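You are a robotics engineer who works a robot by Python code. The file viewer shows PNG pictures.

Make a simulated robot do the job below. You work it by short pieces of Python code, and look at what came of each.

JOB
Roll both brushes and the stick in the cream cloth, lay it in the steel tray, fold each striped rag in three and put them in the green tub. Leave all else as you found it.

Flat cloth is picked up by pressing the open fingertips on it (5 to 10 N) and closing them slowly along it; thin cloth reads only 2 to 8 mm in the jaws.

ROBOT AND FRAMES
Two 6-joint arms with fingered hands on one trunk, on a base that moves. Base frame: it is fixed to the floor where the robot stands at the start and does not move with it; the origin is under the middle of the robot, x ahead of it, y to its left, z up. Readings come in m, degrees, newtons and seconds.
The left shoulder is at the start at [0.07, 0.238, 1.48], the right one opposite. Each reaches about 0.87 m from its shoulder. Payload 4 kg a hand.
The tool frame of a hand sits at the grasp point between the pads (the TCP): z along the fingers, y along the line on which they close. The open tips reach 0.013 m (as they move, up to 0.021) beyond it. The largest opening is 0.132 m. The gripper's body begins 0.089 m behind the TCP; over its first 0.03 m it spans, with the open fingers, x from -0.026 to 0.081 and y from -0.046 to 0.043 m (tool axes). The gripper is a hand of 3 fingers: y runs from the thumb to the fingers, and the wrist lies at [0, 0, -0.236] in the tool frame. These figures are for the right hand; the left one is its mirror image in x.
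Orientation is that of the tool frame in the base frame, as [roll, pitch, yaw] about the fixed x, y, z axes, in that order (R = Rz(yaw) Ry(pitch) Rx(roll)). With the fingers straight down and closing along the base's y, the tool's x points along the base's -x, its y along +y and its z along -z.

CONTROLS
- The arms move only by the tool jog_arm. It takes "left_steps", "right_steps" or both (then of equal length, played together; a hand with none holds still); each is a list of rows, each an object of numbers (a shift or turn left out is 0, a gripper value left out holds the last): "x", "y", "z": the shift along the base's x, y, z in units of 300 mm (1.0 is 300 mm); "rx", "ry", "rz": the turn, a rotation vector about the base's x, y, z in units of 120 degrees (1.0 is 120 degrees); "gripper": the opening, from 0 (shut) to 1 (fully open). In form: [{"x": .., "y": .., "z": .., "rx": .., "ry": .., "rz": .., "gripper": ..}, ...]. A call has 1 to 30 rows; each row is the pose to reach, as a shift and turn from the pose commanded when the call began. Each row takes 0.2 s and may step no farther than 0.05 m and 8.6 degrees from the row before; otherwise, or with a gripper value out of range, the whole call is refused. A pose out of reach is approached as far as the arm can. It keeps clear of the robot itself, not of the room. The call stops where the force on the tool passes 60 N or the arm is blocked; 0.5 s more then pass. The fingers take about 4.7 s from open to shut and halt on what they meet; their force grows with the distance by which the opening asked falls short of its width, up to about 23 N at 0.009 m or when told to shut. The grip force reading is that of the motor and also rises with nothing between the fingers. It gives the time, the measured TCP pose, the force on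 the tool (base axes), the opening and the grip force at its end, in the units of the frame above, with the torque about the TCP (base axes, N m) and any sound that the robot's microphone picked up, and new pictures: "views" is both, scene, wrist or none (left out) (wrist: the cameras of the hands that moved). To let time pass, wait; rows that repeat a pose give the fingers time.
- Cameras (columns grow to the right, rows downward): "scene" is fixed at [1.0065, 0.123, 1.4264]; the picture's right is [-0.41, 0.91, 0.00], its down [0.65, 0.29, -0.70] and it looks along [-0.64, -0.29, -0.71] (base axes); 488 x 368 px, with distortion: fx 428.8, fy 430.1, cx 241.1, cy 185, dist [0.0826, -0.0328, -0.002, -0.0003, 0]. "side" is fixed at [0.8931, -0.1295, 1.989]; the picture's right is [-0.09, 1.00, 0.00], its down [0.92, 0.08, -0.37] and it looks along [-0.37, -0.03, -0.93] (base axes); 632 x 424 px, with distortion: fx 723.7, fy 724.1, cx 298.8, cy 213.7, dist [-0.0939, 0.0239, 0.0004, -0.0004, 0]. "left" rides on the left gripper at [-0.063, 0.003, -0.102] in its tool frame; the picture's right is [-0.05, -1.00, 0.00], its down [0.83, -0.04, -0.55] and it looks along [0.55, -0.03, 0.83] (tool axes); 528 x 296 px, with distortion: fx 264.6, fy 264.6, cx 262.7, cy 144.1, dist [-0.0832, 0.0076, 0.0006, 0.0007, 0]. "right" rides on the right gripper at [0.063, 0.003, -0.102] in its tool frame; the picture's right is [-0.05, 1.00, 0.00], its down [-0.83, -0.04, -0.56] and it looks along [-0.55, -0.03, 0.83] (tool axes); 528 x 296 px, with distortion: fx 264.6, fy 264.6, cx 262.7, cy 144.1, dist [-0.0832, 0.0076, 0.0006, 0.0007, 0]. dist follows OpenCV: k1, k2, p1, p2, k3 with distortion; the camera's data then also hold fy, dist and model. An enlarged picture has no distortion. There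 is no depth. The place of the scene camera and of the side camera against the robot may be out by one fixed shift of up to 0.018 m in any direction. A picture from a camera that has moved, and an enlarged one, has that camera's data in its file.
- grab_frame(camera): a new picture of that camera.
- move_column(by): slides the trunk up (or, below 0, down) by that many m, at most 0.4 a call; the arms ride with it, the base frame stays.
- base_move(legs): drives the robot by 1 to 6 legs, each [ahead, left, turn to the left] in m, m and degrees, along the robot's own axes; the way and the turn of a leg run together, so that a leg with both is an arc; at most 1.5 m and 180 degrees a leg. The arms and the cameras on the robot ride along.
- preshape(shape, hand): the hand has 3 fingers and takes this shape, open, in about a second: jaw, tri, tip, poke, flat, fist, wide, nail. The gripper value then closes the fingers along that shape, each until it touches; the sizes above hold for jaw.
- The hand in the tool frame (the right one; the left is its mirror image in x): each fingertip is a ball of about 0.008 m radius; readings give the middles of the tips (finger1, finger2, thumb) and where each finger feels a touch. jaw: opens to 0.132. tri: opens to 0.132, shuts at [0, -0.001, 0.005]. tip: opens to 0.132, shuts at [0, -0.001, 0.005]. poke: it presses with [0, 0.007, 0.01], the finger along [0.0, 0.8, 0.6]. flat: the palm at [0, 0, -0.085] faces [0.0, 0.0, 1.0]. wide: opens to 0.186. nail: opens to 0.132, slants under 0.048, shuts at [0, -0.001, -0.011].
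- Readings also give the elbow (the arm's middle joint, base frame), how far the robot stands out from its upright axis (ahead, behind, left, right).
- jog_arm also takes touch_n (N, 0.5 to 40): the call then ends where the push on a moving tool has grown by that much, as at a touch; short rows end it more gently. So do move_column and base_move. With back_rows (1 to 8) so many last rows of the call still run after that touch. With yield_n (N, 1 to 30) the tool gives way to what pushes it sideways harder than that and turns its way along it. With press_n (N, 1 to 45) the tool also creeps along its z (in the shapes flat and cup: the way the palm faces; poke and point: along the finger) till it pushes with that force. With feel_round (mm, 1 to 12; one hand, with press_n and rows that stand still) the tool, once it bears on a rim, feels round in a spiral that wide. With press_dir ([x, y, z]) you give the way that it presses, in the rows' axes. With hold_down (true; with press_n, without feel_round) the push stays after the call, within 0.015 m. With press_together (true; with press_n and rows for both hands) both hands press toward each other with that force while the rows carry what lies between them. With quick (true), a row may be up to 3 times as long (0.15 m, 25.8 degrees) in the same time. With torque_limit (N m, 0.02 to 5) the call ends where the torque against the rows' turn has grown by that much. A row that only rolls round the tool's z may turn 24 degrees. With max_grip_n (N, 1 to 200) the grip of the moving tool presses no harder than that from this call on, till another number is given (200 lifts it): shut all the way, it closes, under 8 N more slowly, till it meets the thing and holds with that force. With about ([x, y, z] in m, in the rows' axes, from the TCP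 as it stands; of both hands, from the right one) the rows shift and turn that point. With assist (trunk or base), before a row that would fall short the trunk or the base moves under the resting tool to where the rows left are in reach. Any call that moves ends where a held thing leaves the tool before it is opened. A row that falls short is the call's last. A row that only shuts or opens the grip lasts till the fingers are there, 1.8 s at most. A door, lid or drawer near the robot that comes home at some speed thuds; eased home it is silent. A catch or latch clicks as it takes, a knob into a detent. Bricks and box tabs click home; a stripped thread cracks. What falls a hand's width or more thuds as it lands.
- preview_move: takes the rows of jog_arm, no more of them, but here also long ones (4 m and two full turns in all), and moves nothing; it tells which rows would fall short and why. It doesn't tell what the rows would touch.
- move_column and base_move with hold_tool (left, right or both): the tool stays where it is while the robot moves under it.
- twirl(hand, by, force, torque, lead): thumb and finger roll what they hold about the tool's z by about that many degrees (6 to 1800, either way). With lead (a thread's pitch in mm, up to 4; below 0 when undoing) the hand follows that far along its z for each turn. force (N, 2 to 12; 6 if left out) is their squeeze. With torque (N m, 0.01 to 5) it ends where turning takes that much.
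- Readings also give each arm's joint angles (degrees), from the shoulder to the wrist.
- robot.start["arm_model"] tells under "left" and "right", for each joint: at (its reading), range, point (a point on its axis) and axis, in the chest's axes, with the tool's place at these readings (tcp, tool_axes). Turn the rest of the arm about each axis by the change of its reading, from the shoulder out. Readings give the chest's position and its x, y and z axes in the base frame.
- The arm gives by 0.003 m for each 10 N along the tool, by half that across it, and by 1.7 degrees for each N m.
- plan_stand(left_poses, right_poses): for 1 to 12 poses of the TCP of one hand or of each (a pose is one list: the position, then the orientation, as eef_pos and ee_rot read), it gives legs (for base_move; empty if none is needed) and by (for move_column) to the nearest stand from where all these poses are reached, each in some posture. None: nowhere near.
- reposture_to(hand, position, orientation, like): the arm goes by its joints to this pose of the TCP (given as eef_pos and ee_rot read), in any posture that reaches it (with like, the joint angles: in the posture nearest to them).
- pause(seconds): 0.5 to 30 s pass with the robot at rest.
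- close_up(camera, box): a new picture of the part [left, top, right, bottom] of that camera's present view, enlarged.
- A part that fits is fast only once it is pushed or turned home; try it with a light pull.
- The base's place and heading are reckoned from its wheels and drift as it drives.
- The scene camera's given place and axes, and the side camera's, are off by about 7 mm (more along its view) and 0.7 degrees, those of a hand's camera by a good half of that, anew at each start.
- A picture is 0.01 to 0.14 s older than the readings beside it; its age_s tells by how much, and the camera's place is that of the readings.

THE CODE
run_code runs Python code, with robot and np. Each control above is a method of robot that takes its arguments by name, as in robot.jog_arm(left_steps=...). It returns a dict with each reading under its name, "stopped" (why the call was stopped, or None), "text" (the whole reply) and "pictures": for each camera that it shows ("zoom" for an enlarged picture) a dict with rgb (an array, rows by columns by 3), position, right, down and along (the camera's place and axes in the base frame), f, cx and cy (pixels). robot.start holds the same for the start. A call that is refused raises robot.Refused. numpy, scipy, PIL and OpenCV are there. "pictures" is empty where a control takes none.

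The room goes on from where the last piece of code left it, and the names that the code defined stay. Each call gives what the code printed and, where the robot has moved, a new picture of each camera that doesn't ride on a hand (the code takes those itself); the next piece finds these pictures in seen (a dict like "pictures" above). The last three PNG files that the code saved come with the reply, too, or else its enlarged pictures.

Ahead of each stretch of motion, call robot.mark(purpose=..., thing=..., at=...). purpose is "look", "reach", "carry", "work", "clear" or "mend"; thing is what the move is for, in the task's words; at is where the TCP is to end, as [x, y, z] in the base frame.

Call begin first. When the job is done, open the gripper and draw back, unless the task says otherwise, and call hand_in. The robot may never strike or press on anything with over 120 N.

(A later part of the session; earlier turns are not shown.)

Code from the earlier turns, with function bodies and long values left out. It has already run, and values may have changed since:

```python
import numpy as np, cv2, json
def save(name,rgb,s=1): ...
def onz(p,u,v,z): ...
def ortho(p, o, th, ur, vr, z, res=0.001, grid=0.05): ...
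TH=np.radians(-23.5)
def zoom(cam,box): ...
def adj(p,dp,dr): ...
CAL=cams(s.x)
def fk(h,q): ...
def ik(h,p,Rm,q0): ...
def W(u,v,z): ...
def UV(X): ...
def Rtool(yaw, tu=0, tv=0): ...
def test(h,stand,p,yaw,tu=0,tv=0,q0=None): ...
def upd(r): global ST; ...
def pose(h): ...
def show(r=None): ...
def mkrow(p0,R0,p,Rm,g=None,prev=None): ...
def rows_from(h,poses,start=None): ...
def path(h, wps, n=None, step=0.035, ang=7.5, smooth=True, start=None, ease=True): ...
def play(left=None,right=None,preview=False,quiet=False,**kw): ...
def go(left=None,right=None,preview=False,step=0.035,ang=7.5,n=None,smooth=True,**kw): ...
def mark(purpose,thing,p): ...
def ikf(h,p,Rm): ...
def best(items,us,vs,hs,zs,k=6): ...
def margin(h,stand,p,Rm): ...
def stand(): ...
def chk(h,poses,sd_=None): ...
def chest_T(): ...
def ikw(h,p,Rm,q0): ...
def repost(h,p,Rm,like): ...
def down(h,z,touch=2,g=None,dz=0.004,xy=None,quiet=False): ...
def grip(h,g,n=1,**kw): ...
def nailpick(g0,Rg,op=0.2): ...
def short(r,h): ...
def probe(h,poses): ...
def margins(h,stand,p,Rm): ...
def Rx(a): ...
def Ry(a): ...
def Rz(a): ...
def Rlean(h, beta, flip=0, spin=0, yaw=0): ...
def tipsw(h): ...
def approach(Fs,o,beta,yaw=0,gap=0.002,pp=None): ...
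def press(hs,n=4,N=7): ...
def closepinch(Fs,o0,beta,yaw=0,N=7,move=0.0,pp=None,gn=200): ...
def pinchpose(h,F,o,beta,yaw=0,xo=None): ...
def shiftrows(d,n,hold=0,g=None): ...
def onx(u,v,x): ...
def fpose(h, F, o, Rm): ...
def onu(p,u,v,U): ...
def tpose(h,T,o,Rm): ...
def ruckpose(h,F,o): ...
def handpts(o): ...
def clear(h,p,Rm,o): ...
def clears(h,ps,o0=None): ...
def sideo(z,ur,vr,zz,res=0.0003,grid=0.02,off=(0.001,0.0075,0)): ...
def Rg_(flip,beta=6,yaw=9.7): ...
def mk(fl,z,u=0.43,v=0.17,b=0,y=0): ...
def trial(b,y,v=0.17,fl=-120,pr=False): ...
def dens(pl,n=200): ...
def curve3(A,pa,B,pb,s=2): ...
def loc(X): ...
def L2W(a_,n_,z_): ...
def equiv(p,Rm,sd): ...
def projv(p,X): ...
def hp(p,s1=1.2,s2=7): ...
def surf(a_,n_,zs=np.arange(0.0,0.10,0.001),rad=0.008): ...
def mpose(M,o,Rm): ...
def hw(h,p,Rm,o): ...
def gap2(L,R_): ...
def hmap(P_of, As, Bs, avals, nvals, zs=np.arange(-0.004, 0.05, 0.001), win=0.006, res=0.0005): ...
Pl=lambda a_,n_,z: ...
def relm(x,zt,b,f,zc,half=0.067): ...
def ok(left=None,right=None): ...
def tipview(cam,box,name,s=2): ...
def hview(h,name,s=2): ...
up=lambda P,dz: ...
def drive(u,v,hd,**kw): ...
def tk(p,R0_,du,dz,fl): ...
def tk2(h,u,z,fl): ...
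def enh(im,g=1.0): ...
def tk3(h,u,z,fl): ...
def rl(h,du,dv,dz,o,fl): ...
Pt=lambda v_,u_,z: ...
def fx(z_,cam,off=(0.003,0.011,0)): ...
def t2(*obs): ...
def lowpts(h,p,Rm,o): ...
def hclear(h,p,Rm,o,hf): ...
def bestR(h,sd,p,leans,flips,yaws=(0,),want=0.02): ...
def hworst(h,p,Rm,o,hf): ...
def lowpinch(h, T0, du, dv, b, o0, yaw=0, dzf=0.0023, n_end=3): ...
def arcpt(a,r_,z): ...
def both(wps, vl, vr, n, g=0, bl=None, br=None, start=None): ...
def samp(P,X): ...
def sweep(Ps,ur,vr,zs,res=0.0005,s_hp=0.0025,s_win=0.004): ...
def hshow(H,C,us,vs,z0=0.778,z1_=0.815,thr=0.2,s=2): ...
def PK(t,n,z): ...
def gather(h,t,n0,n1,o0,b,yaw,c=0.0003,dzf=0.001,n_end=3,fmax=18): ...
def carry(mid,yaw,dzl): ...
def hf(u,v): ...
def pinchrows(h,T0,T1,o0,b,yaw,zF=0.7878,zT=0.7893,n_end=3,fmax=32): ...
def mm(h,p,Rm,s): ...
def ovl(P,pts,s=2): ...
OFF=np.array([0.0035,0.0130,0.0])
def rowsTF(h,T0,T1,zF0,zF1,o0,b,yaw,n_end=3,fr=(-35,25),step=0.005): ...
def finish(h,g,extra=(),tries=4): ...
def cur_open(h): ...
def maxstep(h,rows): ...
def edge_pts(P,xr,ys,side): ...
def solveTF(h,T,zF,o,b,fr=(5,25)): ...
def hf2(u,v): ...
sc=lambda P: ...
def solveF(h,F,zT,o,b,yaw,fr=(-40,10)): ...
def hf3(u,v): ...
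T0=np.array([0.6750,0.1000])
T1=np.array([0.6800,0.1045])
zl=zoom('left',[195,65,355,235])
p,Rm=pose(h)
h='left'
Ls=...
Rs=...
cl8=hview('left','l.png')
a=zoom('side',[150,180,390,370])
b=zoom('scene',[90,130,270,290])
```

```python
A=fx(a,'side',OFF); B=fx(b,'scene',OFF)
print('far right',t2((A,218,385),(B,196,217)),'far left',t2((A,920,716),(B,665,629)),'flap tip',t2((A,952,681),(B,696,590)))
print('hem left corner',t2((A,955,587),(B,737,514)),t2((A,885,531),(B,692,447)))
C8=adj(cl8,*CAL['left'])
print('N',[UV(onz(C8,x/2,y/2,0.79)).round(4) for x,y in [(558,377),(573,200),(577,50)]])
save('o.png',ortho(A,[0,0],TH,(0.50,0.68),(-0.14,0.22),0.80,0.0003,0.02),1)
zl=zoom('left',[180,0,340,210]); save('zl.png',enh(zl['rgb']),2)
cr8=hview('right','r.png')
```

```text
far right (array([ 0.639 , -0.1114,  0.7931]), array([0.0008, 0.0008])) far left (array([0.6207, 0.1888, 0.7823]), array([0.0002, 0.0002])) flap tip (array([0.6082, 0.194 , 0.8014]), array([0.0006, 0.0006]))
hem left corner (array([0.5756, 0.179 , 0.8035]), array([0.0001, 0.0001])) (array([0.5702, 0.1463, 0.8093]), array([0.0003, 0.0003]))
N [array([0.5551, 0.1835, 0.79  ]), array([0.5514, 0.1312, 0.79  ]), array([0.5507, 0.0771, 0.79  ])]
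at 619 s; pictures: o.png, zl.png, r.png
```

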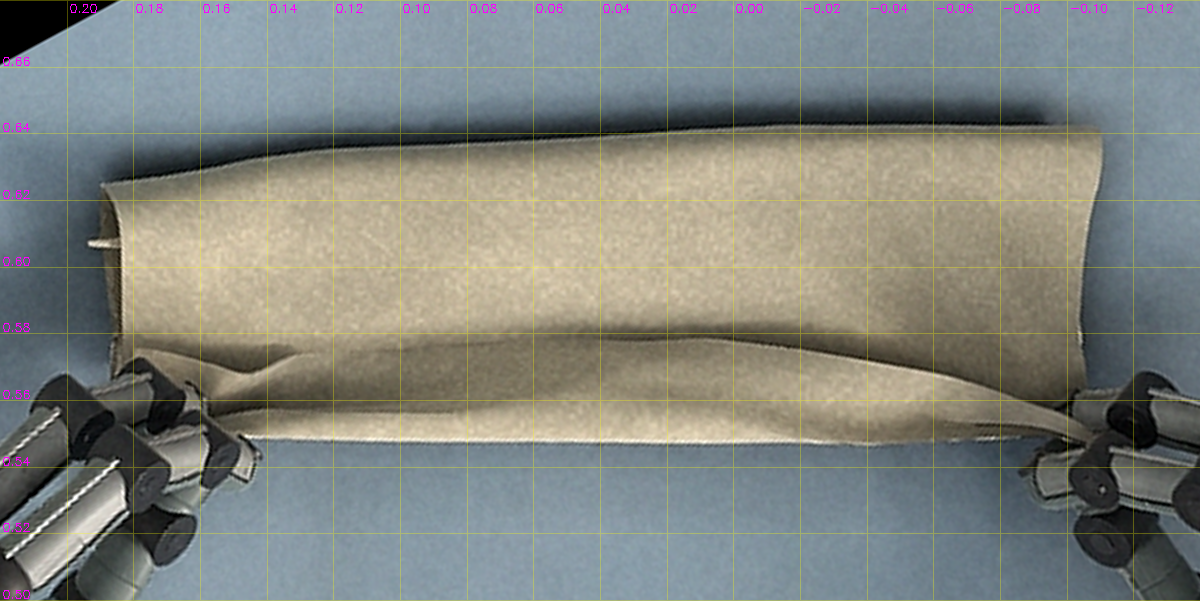

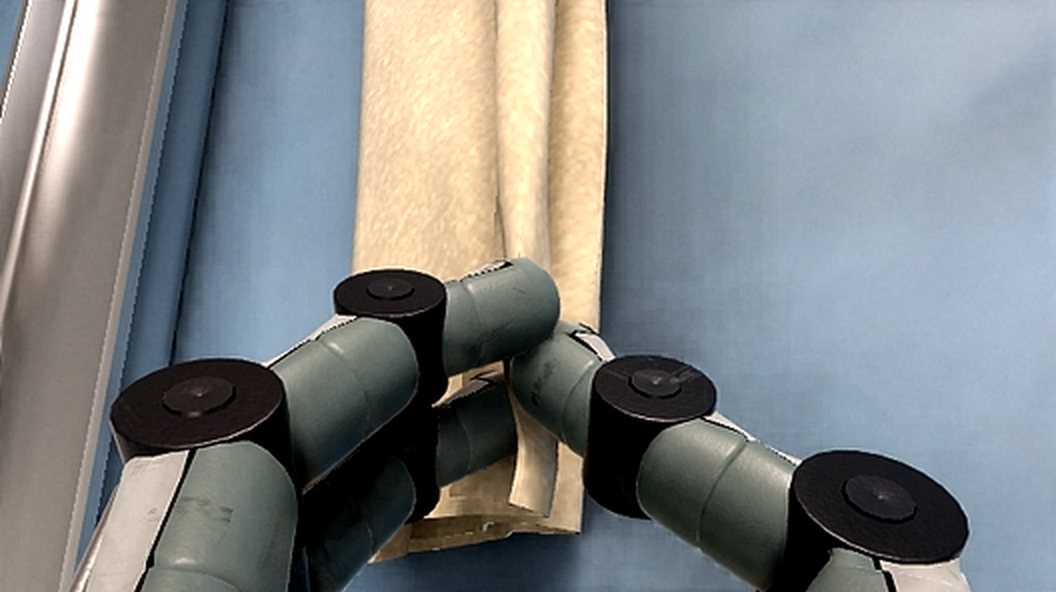

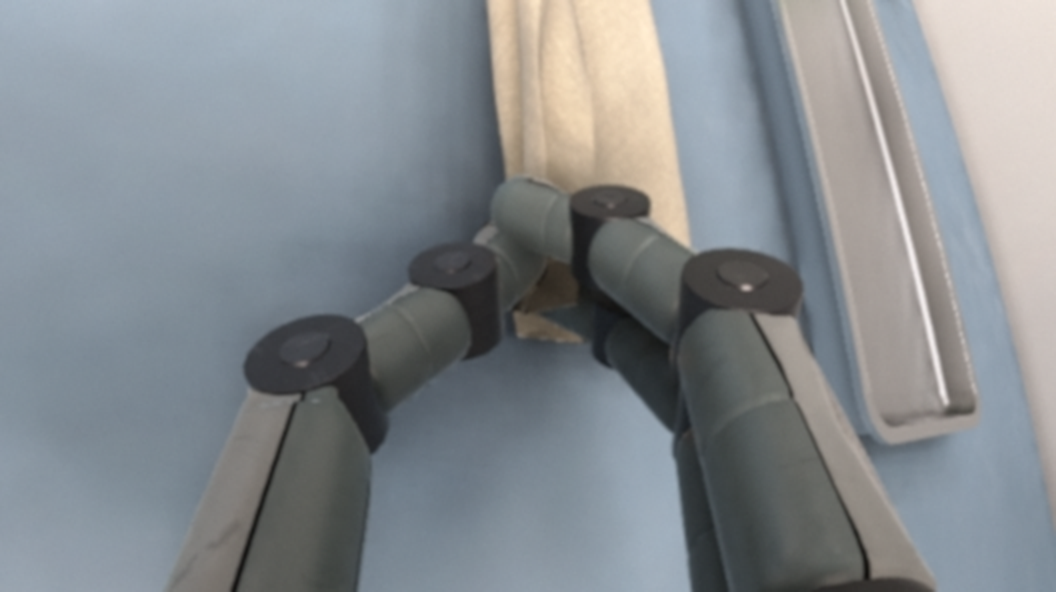

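```python
wp=[(0.566,0.858,48,-30),(0.594,0.886,46,-24),(0.618,0.900,45,-18),(0.617,0.915,45,-17)]
VV={'left':0.161,'right':-0.100}
rows={h:path(h,[((u_,VV[h],z_),Rlean(h,b_,f),0) for u_,z_,b_,f in wp],n=12) for h in VV}
print(maxstep('left',rows['left']),chk('left',rows['left']),chk('right',rows['right'])); assert ok(rows['left'],rows['right'])
mark('work','cream cloth (tighten the roll)',rows['left'][-1][0])
r=play(left=rows['left'],right=rows['right'])
cl8=hview('left','l.png')
a=zoom('side',[150,180,390,370]); save('a.png',a['rgb'],2)
b=zoom('scene',[90,130,270,290]); save('b.png',b['rgb'],2)
```

```text
(0.0112, 2.41) (0.026, 'ring', 5) (0.022, 'ring', 5)
left uvz [0.6173 0.1607 0.9146] z [ 0.2  -0.71 -0.67] y [ 0.96 -0.01  0.29] open 0.0015 gf 7.7 F [ 1.4 -0.4  2.7] q [-4.7, 17.0, 0.0, 124.9, 60.6, -91.7, 14.8]
right uvz [ 0.6178 -0.1006  0.9142] z [ 0.21  0.71 -0.68] y [ 0.96 -0.    0.29] open 0.0 gf 16.1 F [-1.3 -0.6  0.6] q [-6.1, 25.8, 0.0, 124.6, 67.0, -85.8, 16.6]
t 621.8 stopped None chest [0.209 0.041 1.256] base [0.2089, -0.0491, -23.3]
  | left joints allow a turn about the tool's z of: [180.0, -150.0]
  | right joints allow a turn about the tool's z of: [150.0, -180.0]
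at 622 s; pictures: scene, side, l.png, a.png, b.png
```

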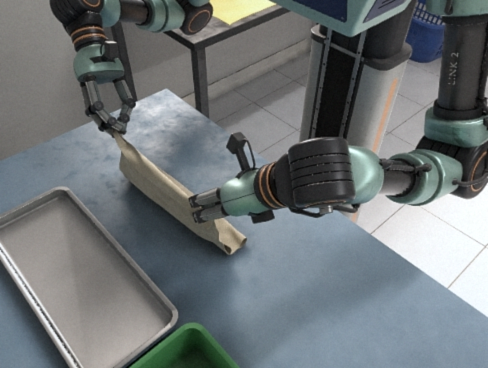

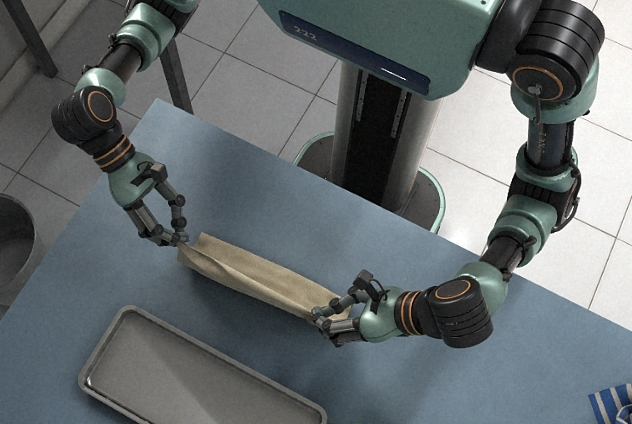

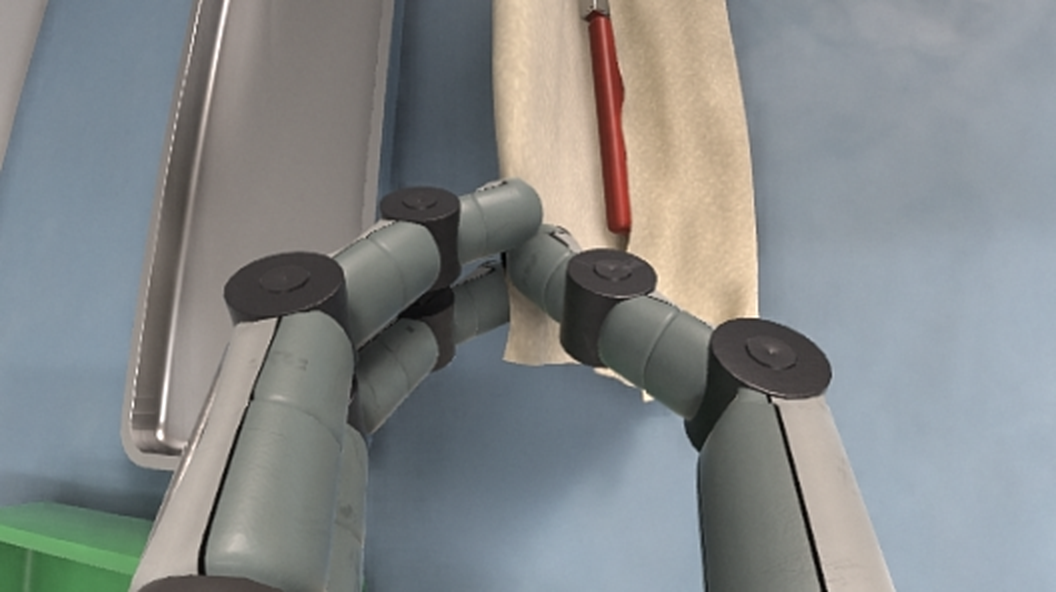

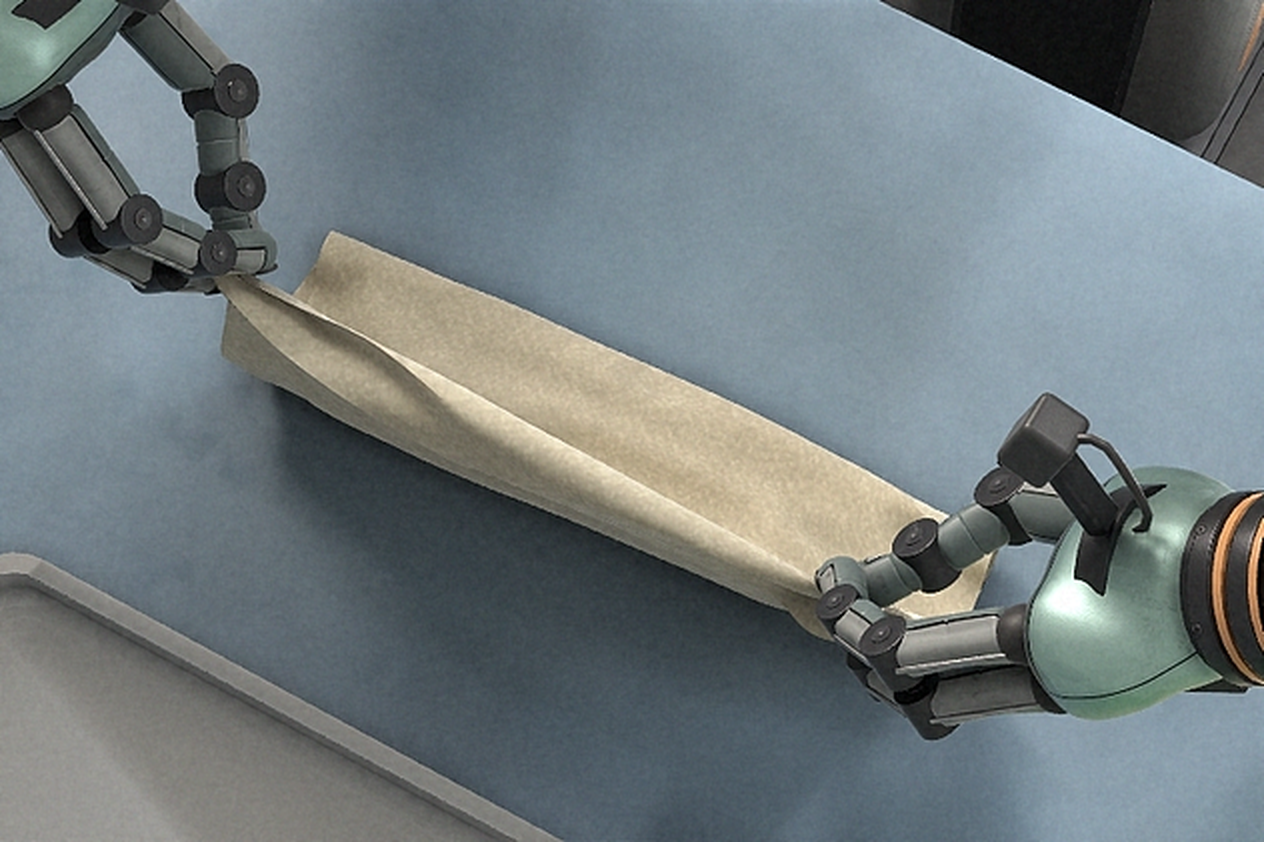

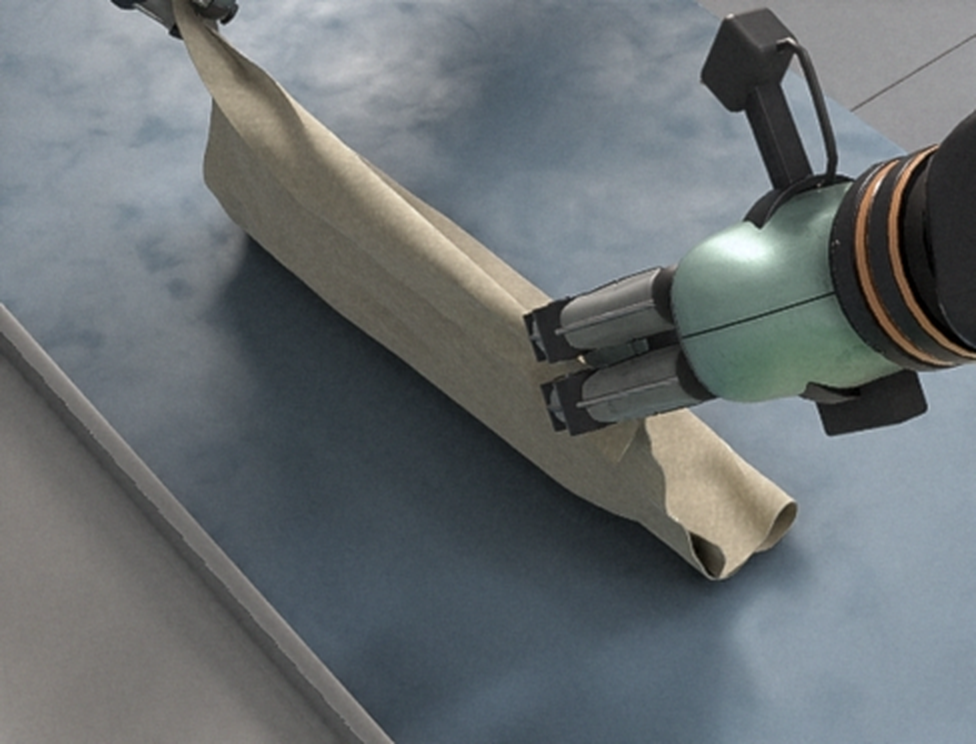

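```python
zl=zoom('left',[240,0,420,210]); save('zl.png',enh(zl['rgb']),2)
cr8=hview('right','r.png')
zr=zoom('right',[120,0,300,190]); save('zr.png',enh(zr['rgb']),2)
C8=adj(cl8,*CAL['left'])
for z in (0.79,0.80,0.81): print(z,[UV(onz(C8,x/2,y/2,z)).round(4)[:2] for x,y in [(620,230),(597,10),(759,290),(728,10)]])
```

```text
0.79 [array([0.6052, 0.1116]), array([ 0.6161, -0.0118]), array([0.5456, 0.1412]), array([ 0.5504, -0.0017])]
0.8 [array([0.6044, 0.1149]), array([ 0.6148, -0.0034]), array([0.5473, 0.1433]), array([0.5518, 0.0063])]
0.81 [array([0.6035, 0.1182]), array([0.6135, 0.0051]), array([0.5489, 0.1453]), array([0.5533, 0.0144])]
at 622 s; pictures: zl.png, r.png, zr.png
```

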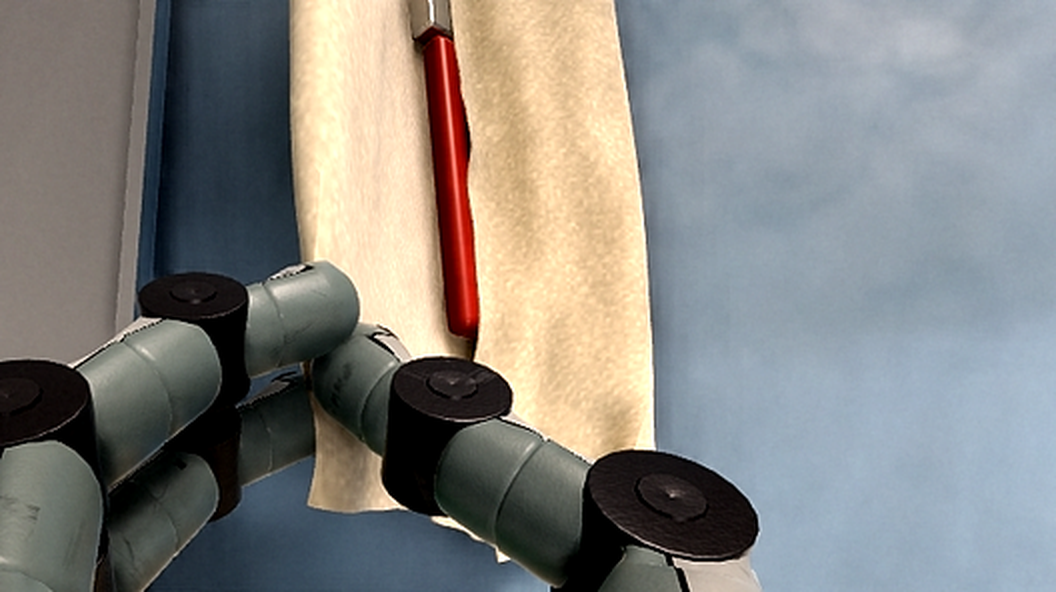

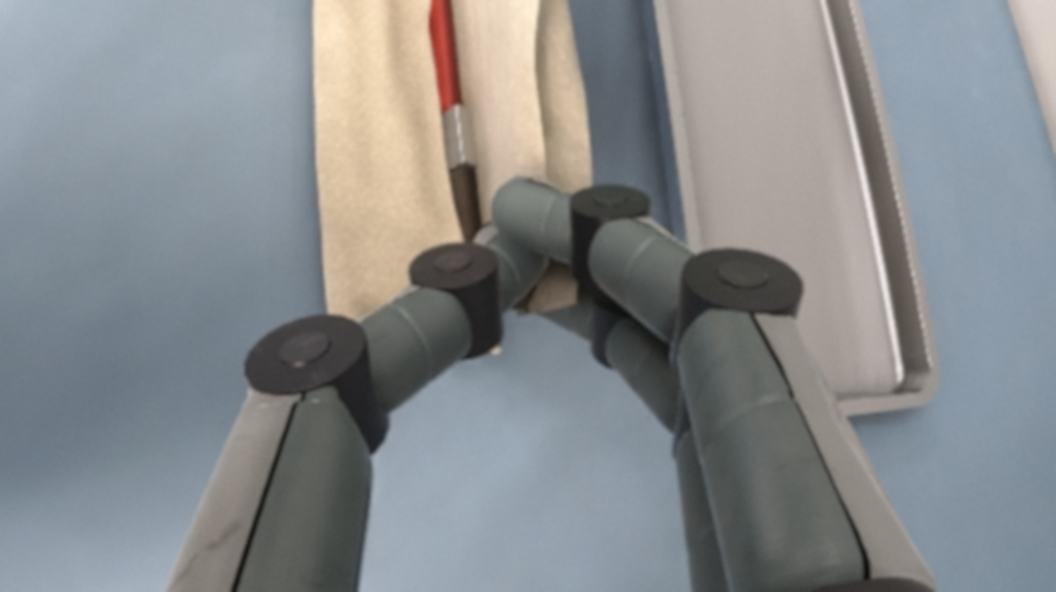

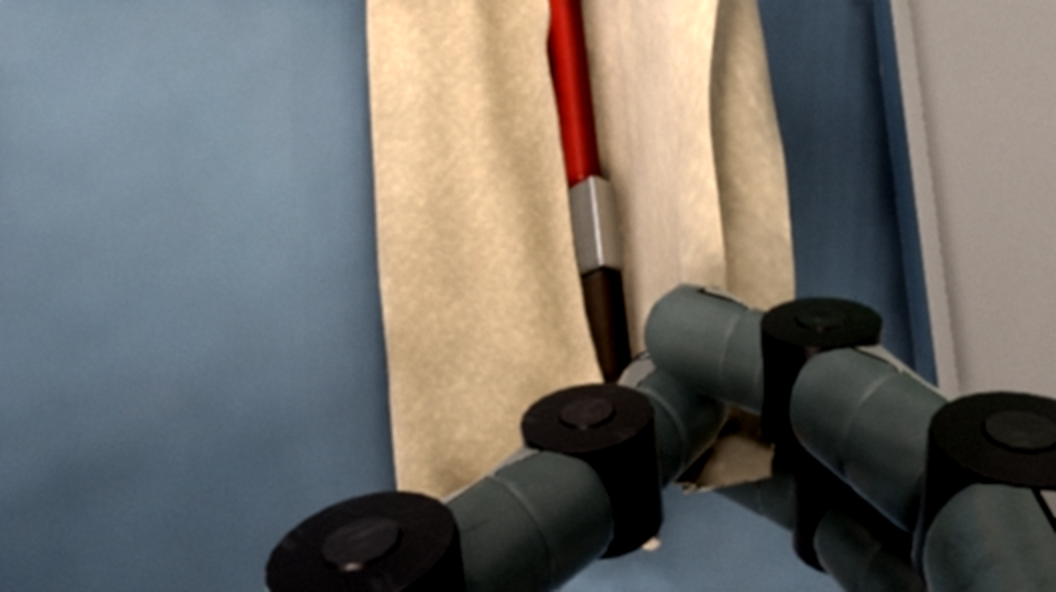

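```python
ZL=adj(zl,*CAL['left'])
print('ferrule',t2((ZL,437,38),(zr,585,182)),'notch',t2((ZL,470,150),(zr,548,38)))
a=zoom('side',[190,235,330,335]); A=fx(a,'side',OFF)
us,vs,H,C=sweep([ZL,A],(0.535,0.63),(0.0,0.14),np.arange(0.78,0.85,0.001),res=0.0004,s_hp=0.002,s_win=0.005)
for i in range(0,len(us),10): print('%.3f'%us[i],' '.join('%4d'%round((H[i,j]-0.78)*1000) if C[i,j]>0.25 else '   .' for j in range(0,len(vs),25)))
print('     ',' '.join('%4d'%round(x*1000) for x in vs[::25]))
b=zoom('scene',[200,215,260,265]); save('b.png',b['rgb'],2)
```

```text
ferrule (array([0.6146, 0.0038, 0.8028]), array([0.0008, 0.0008])) notch (array([0.603 , 0.0515, 0.8046]), array([0.0011, 0.0011]))
0.630   34   27    .    .    .   58   56   54   52   51   40   44   42    .
0.626    .    .    .    .    .   58   56    .   52   51   40   43   42    .
0.622    .    .    .    .    .    .    .    .    .   40   40   41   42    .
0.618    .    .    .    .   29    .   33   31   30   30   28   28   36    .
0.614    .    .    .   29   28   27   31   31   30   30   29   29   36    .
0.610    .    .   68   27   26   26   27   30   30   30   29    0   36    .
0.606    .    .   68   25   25   25   26   29   29    2    0    0   43    .
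0.602   54    .   19   24   24   26    0    2    3    4    0    0   43    .
0.598   53    .   20   22   22   27   27    2   28    .    .    .   43    .
0.594   51    .   18   15    .    .    .    .    .    .    .    .    .    .
0.590   50    .   18   14    .    .    .    .    .    .    .    0    5    .
0.586    .    .    .    .    .    .    .    8    .   10   10    1    .    4
0.582    .    .    .    .    .    .    8    8    .   10   11   12   12    .
0.578    .    .    .    .    .    .    7    .   20   10   11   12   12    .
0.574    .    .    .    .    .    .    .    .    .    9   10    2   11    .
0.570    .    .    .    .    .    .    .    .    .    .    .    .    .   10
0.566    .    .    .    .    .    .    .    .    .    .    .    0   10    .
0.562    .    .    .    .    .    .    .    .    .    .    .    0    .    .
0.558    3    .    .    .    .    .    .    .    .    .    .    .    .    .
0.554    2    .    .    .    .    .    .    .    .    .    .    .    .    .
0.550    0    0    0    .    2    2    .    .    .    .    .    0    0    0
0.546    0    0    0    0    0    0    0    0    0    0    0    0    0    0
0.542    0    0    0    0    0    0    0    0    0    0    0    0    0    .
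0.538    0    0    0    0    0    0    0    0    0    0    .    3    0    .
       140  130  120  110  100   90   80   70   60   50   40   30   20   10
at 622 s; pictures: b.png
```

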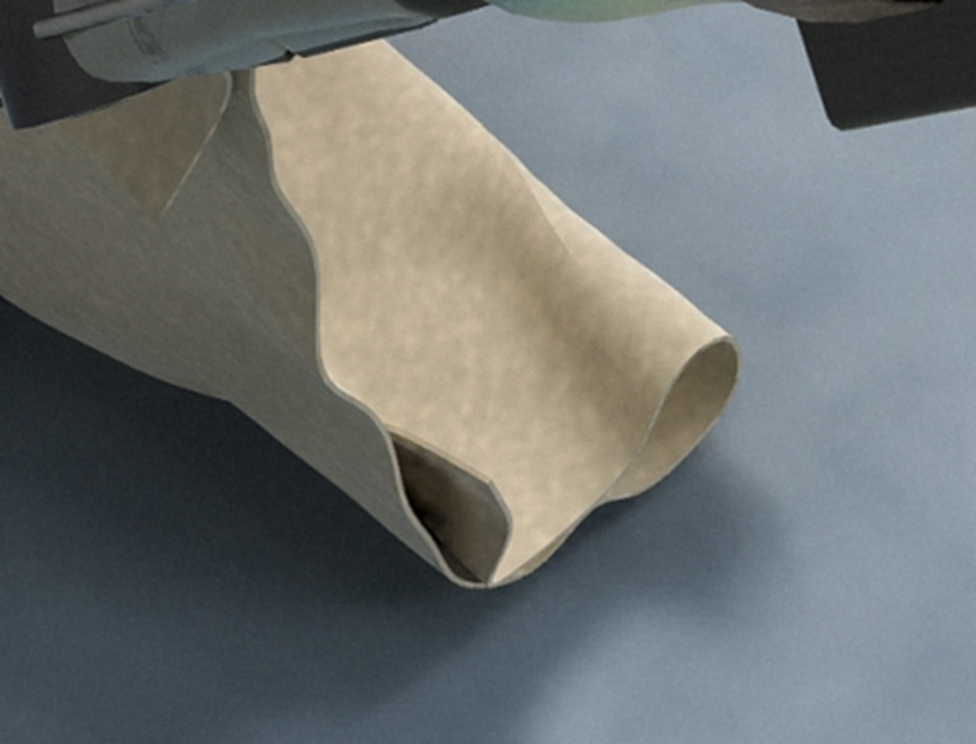

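```python
rows={h:path(h,[((0.623,VV[h],0.899),Rlean(h,45,-17),0)],n=4) for h in VV}
assert ok(rows['left'],rows['right'])
r=play(left=rows['left'],right=rows['right'])
zl=zoom('left',[240,0,420,210]); save('zl.png',enh(zl['rgb']),2)
zr=zoom('right',[120,0,300,190]); save('zr.png',enh(zr['rgb']),2)
b=zoom('scene',[190,210,260,268]); save('b.png',b['rgb'],2)
```

```text
left uvz [0.6232 0.1609 0.8991] z [ 0.21 -0.71 -0.67] y [0.96 0.   0.29] open 0.0015 gf 7.2 F [1.7 0.2 3.1] q [-5.0, 15.6, 0.0, 122.3, 59.2, -90.6, 12.3]
right uvz [ 0.6234 -0.0997  0.8994] z [ 0.21  0.71 -0.68] y [ 0.96 -0.    0.29] open 0.0 gf 16.5 F [-1.3 -0.8  0.7] q [-6.0, 23.6, 0.0, 121.9, 65.4, -85.9, 13.6]
t 623.1 stopped None chest [0.209 0.041 1.256] base [0.2089, -0.0491, -23.3]
  | left joints allow a turn about the tool's z of: [180.0, -160.0]
  | right joints allow a turn about the tool's z of: [150.0, -180.0]
at 623 s; pictures: scene, side, zl.png, zr.png, b.png
```

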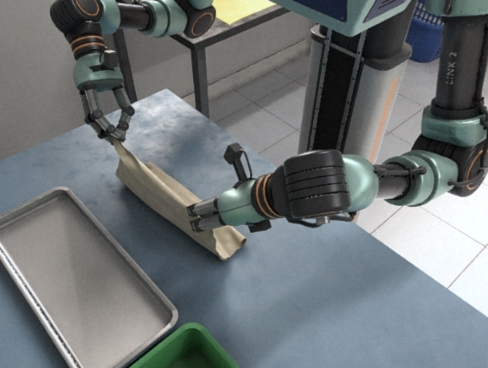

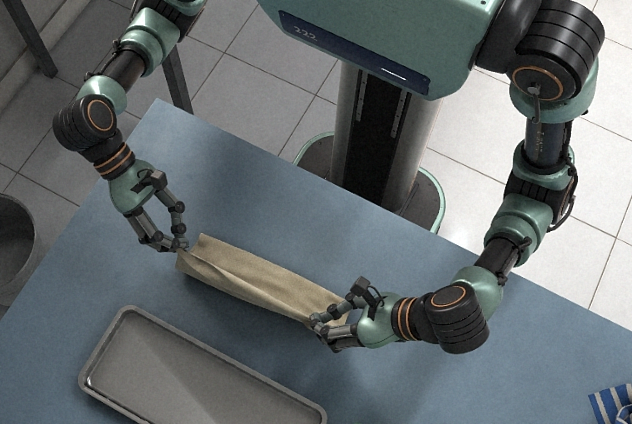

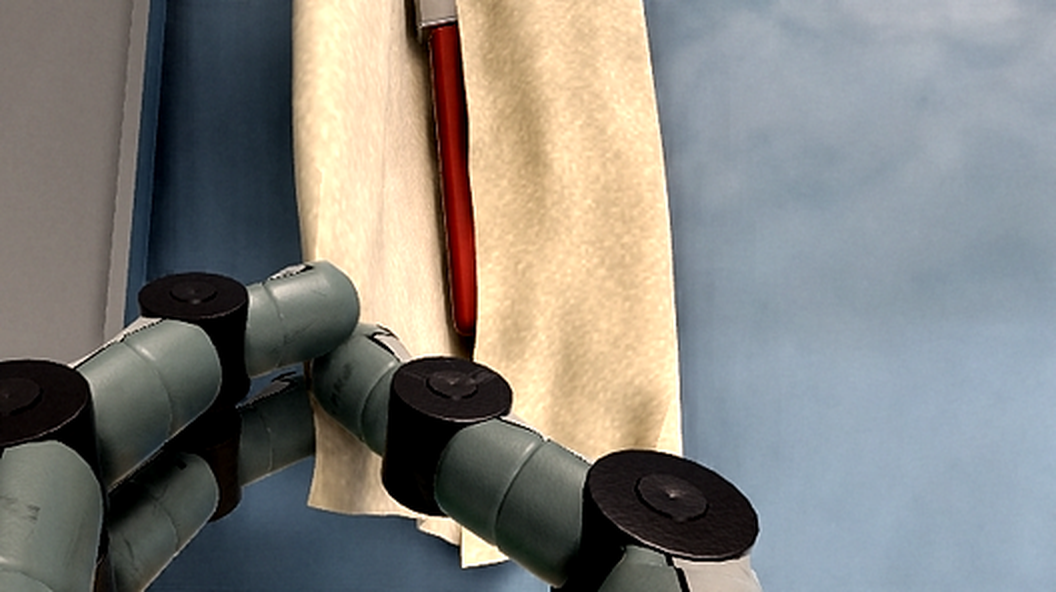

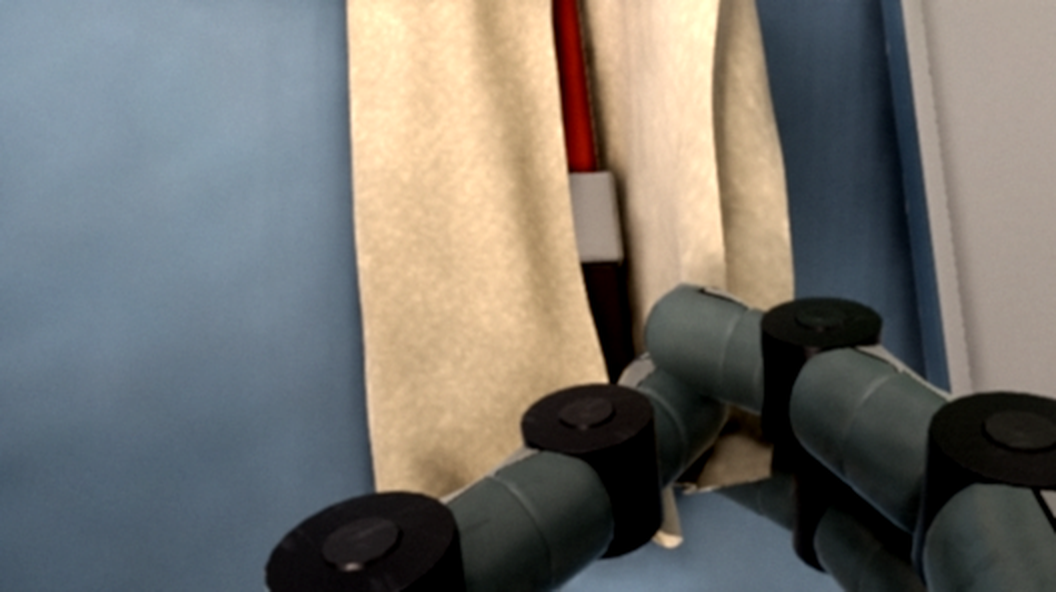

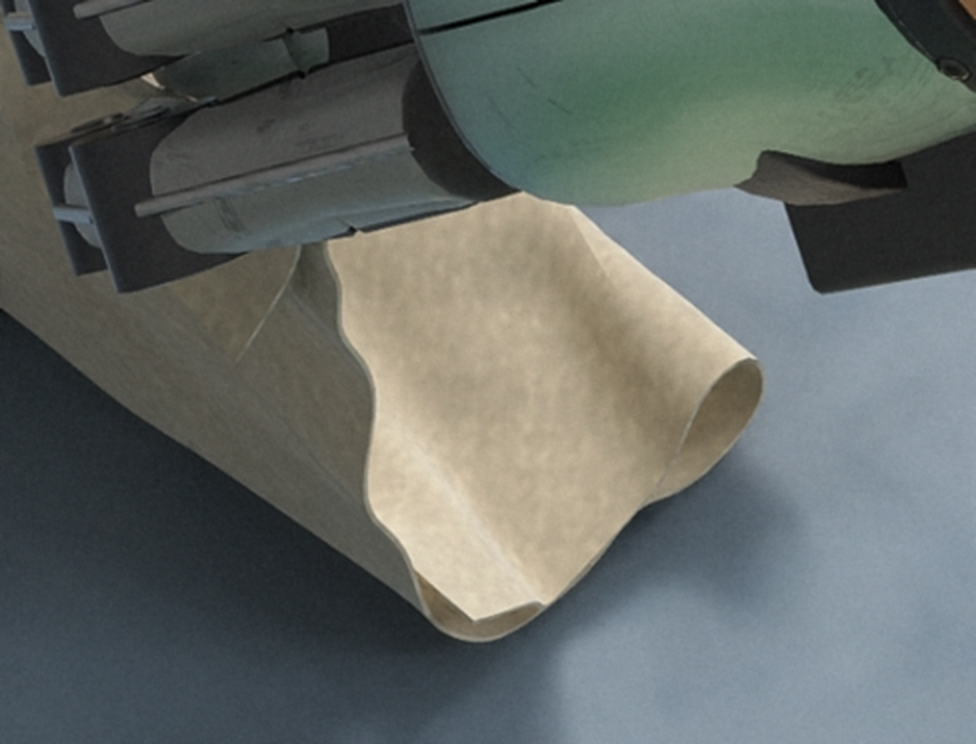

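```python
wp=[(0.596,0.893,46,-23),(0.566,0.872,48,-29),(0.543,0.842,49,-33),(0.530,0.812,50,-35)]
rows={h:path(h,[((u_,VV[h],z_),Rlean(h,b_,f),0) for u_,z_,b_,f in wp],n=12) for h in VV}
print(maxstep('left',rows['left']),chk('left',rows['left']),chk('right',rows['right']),hclear('left',*rows['left'][-1][:2],0.0,hf2)); assert ok(rows['left'],rows['right'])
mark('work','cream cloth (roll the tail over)',rows['left'][-1][0])
r=play(left=rows['left'],right=rows['right'])
cl8=hview('left','l.png')
a=zoom('side',[150,170,390,360]); save('a.png',a['rgb'],2); A=fx(a,'side',OFF)
b=zoom('scene',[90,130,270,290]); save('b.png',b['rgb'],2); B=fx(b,'scene',OFF)
save('o.png',ortho(A,[0,0],TH,(0.49,0.67),(-0.14,0.22),0.80,0.0003,0.02),1)
```

```text
(0.0123, 2.61) (0.023, 'ring', 5) (0.019, 'ring', 5) 0.013931648934767171
left uvz [0.5295 0.1621 0.8126] z [ 0.37 -0.76 -0.53] y [0.82 0.   0.57] open 0.0015 gf 7.0 F [2.2 0.3 3.2] q [-33.9, 19.9, 0.0, 121.1, 71.1, -57.6, -25.5]
right uvz [ 0.5294 -0.0995  0.812 ] z [ 0.37  0.77 -0.53] y [0.82 0.   0.58] open 0.0 gf 16.1 F [-1.6 -1.3  0.5] q [-35.1, 27.0, 0.0, 120.1, 77.7, -52.8, -27.0]
t 625.9 stopped None chest [0.207 0.042 1.256] base [0.2089, -0.0491, -23.3]
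  | left joints allow a turn about the tool's z of: [140.0, -190.0]
  | right joints allow a turn about the tool's z of: [200.0, -140.0]
at 626 s; pictures: scene, side, a.png, b.png, o.png
```

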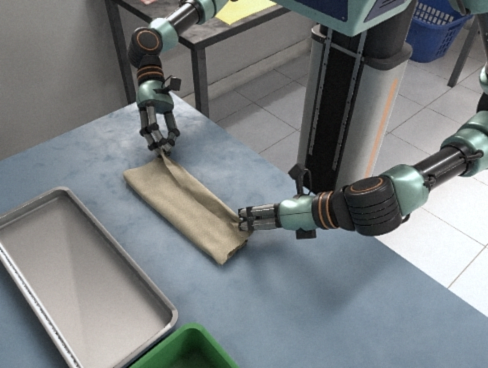

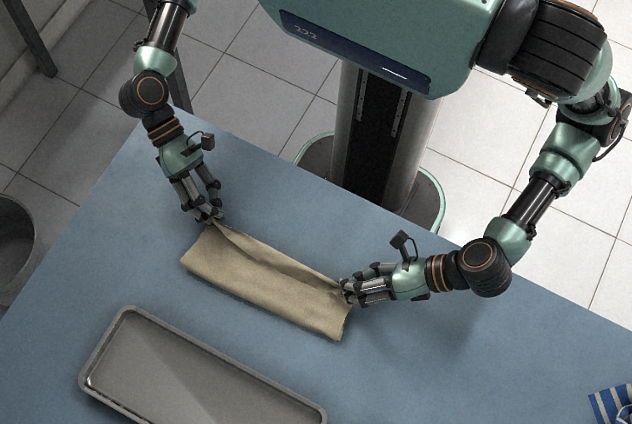

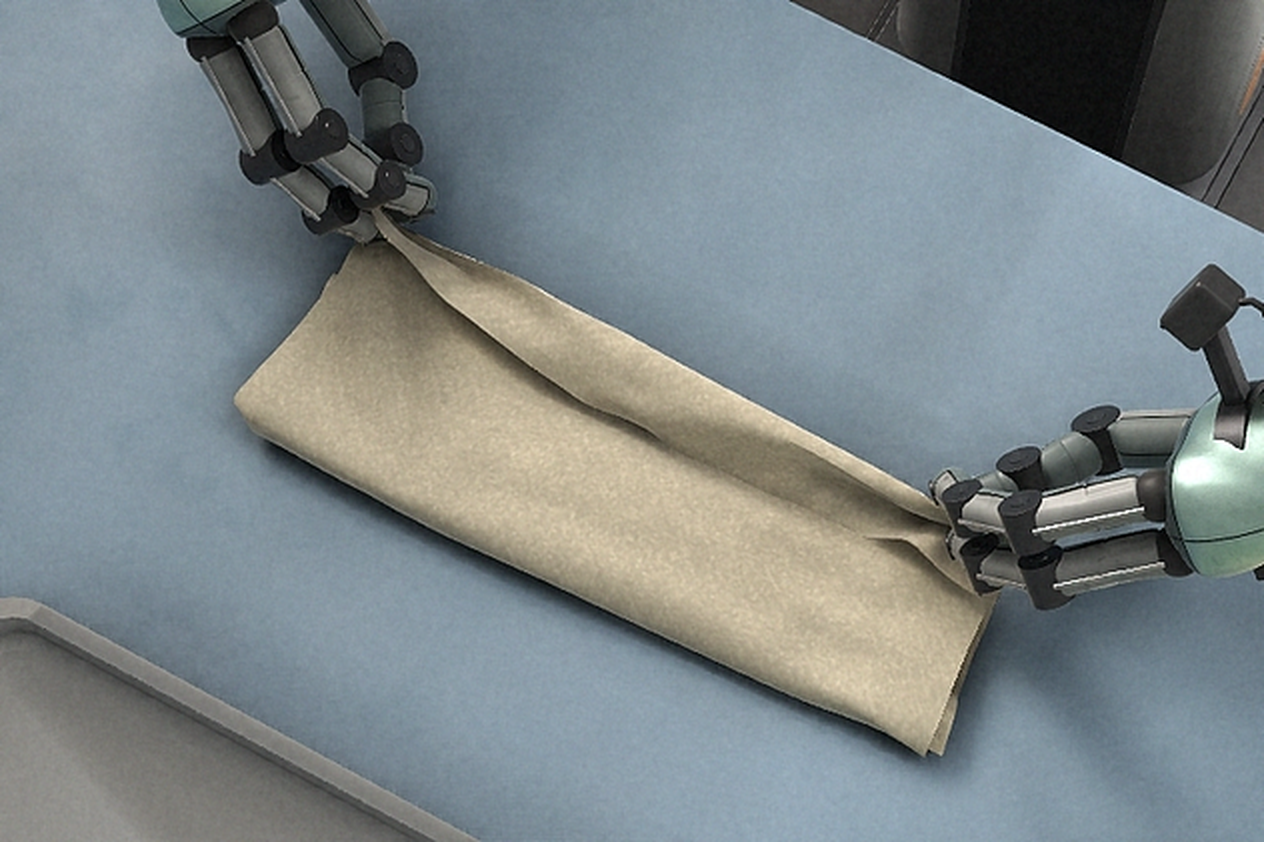

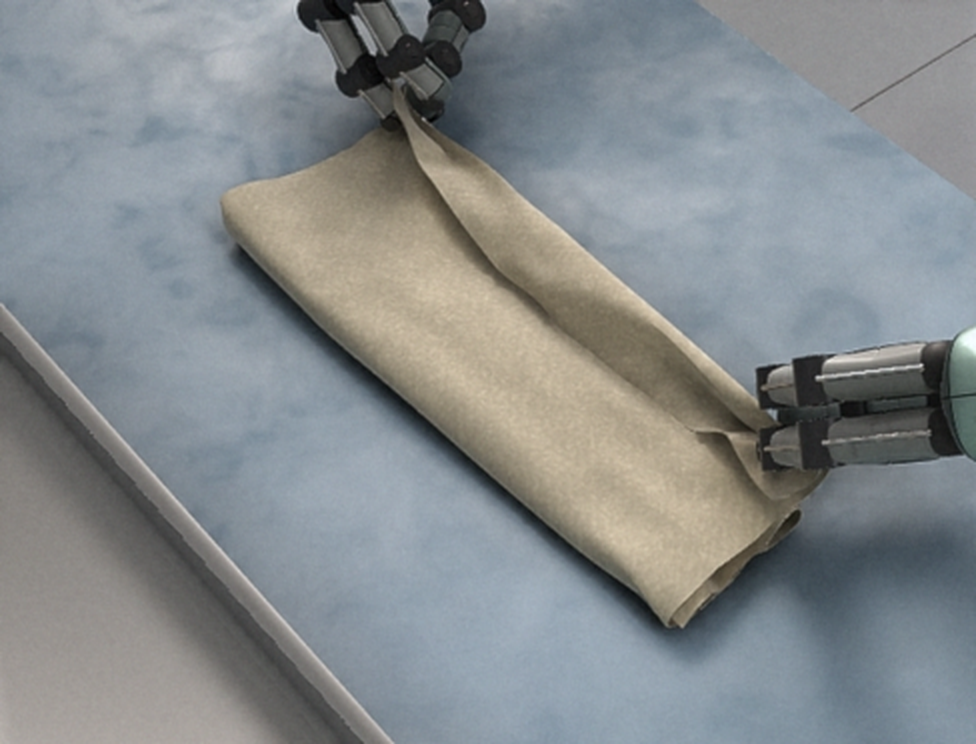

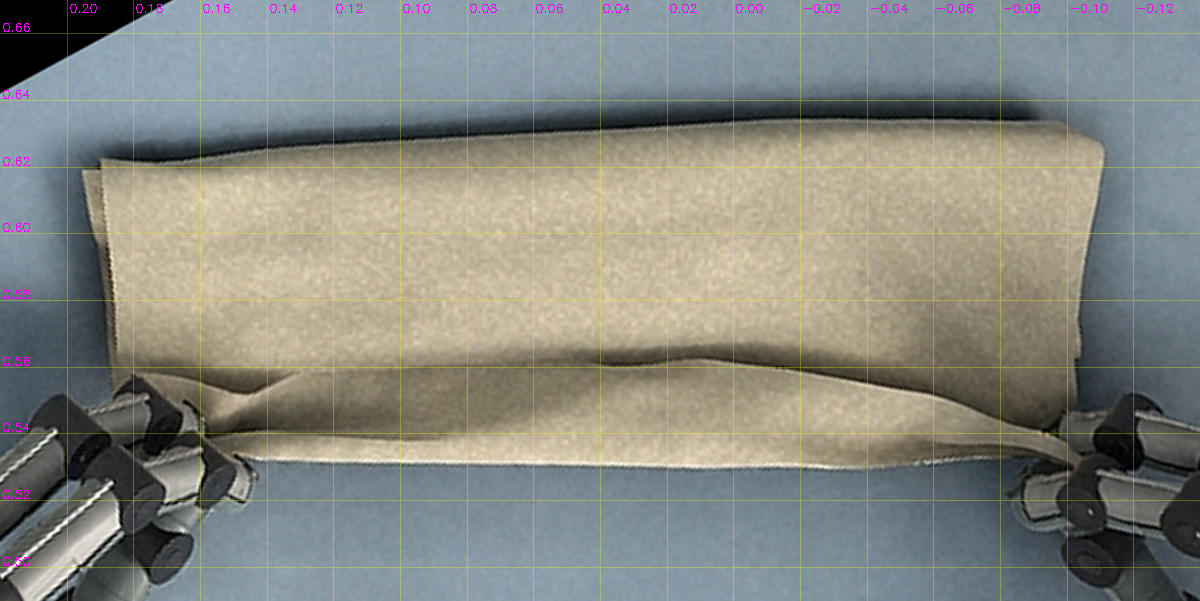

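```python
h='left'
for F in ((0.578,0.04,0.812),(0.53,0.04,0.797),(0.505,0.05,0.791),(0.578,0.07,0.812),(0.53,0.07,0.797),(0.505,0.08,0.791),(0.515,0.19,0.791)):
    print(F,end=' ')
    for b_,f in ((50,0),(58,0),(64,0),(58,-15),(64,-15),(58,12)):
        Rm=Rlean(h,b_,f); p=fpose(h,F,0,Rm); print('%d/%d:%s c%.0f'%(b_,f,mm(h,p,Rm,stand()),hclear(h,p,Rm,0,hf2)*1000),end='  ')
    print()
zl=zoom('left',[190,0,340,200]); ZL=adj(zl,*CAL['left'])
a=zoom('side',[220,235,350,330]); A=fx(a,'side',OFF); b=zoom('scene',[160,175,250,255]); B=fx(b,'scene',OFF)
us,vs,H,C=sweep([ZL,A,B],(0.525,0.635),(0.0,0.15),np.arange(0.78,0.83,0.001),res=0.0004,s_hp=0.002,s_win=0.005)
for i in range(0,len(us),12): print('%.3f'%us[i],' '.join('%4d'%round((H[i,j]-0.78)*1000) if C[i,j]>0.15 else '   .' for j in range(0,len(vs),25)))
print('     ',' '.join('%4d'%round(x*1000) for x in vs[::25]))
```

```text
(0.578, 0.04, 0.812) 50/0: -50a c23  58/0:  -9a c23  64/0:  16a c23  58/-15: -17a c23  64/-15:  11a c23  58/12:  -0a c23  
(0.53, 0.04, 0.797) 50/0: -67a c8  58/0: -18a c8  64/0:  10a c8  58/-15: -25a c8  64/-15:   6a c8  58/12:  -9a c8  
(0.505, 0.05, 0.791) 50/0: -55a c2  58/0:  -4a c2  64/0:  23a c2  58/-15:  -9a c2  64/-15:  22a c2  58/12:   2a c2  
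(0.578, 0.07, 0.812) 50/0:  -0a c23  58/0:  38a c23  64/0:  59a c23  58/-15:  34a c23  64/-15:  57a c23  58/12:  42a c23  
(0.53, 0.07, 0.797) 50/0: -10a c8  58/0:  33a c8  64/0:  57a c8  58/-15:  32a c8  64/-15:  57a c8  58/12:  37a c8  
(0.505, 0.08, 0.791) 50/0:   6a c2  58/0:  50a c2  64/0:  69r c2  58/-15:  50a c2  64/-15:  63r c2  58/12:  51a c2  
(0.515, 0.19, 0.791) 50/0:  45r c2  58/0:  57r c2  64/0:  69r c2  58/-15:  48r c2  64/-15:  61r c2  58/12:  71r c2  
0.635   46   46   47   47    4    4    5    5    5    6    6    7    7    8    .
0.630   46   46   47    4    4    4    4    5    5    6    6    7    7    8    .
0.625    1   47   48    4    4    4    4    5    5    5    6    6    7    7    .
0.621    1    0    0    4    4    4    4    4    5    .   15    6    .    .    .
0.616    1    1    .    .    .    .   27    .   15    .   15   16    .    .    .
0.611    1    1    .    .    .   14   27   16   15   18   16   18   17    .    .
0.606    .   13   14   14   15   15    .   16    .   18   17   17   17    .    .
0.601    .   13   14   15   15    .    .    .    .    .    .    .   18    .    .
0.597   14   14   15   15    .    .    .    .    .    .    .    .    .    5    .
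0.592   14   14   15   15    .    .    .    .    .    .    .    .    .    .    .
0.587   14   13   14   15   15    .    .    .    .    .    .    .    .    .    .
0.582    .   13    .   15   15    .    .    .    .    .    .    .    .    .    .
0.577   22   12    .    .   15   15    .    .    .    .    .    .    .    .    .
0.573   22   45   45    .   15   15   17   16   15   15   13    .    .    .    .
0.568   15    .   15   16   15   14   14   15   14   13   13    0   15   15   15
0.563   15   15   15   15   12   13   13   13   13   13   13   13   13   14   14
0.558   16   16   16   10   11   12   12   13   13   13    5    5    9   14    .
0.553   18   16   17    9   11   12   12   13    .    .    .    .    .    .    .
0.549   20    .   40   24   25   33   33   32    .    .    .    .    .    .    .
0.544   20   21   28   29   31   32   33   32    .    .    .    .    .    .    .
0.539   19    .   28   29   31   32   33   32    .    .    .    .    .    .    .
0.534    .    .   25   26   26   26   26   26   28   28   28   27   27   27    .
0.529    .    .   25   25   26   26   26   26   26   27   27   26   27   27   25
       150  140  130  120  110  100   90   80   70   60   50   40   30   20   10
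at 626 s; pictures: 1163_zoom.png, 1164_zoom.png, 1165_zoom.png
```

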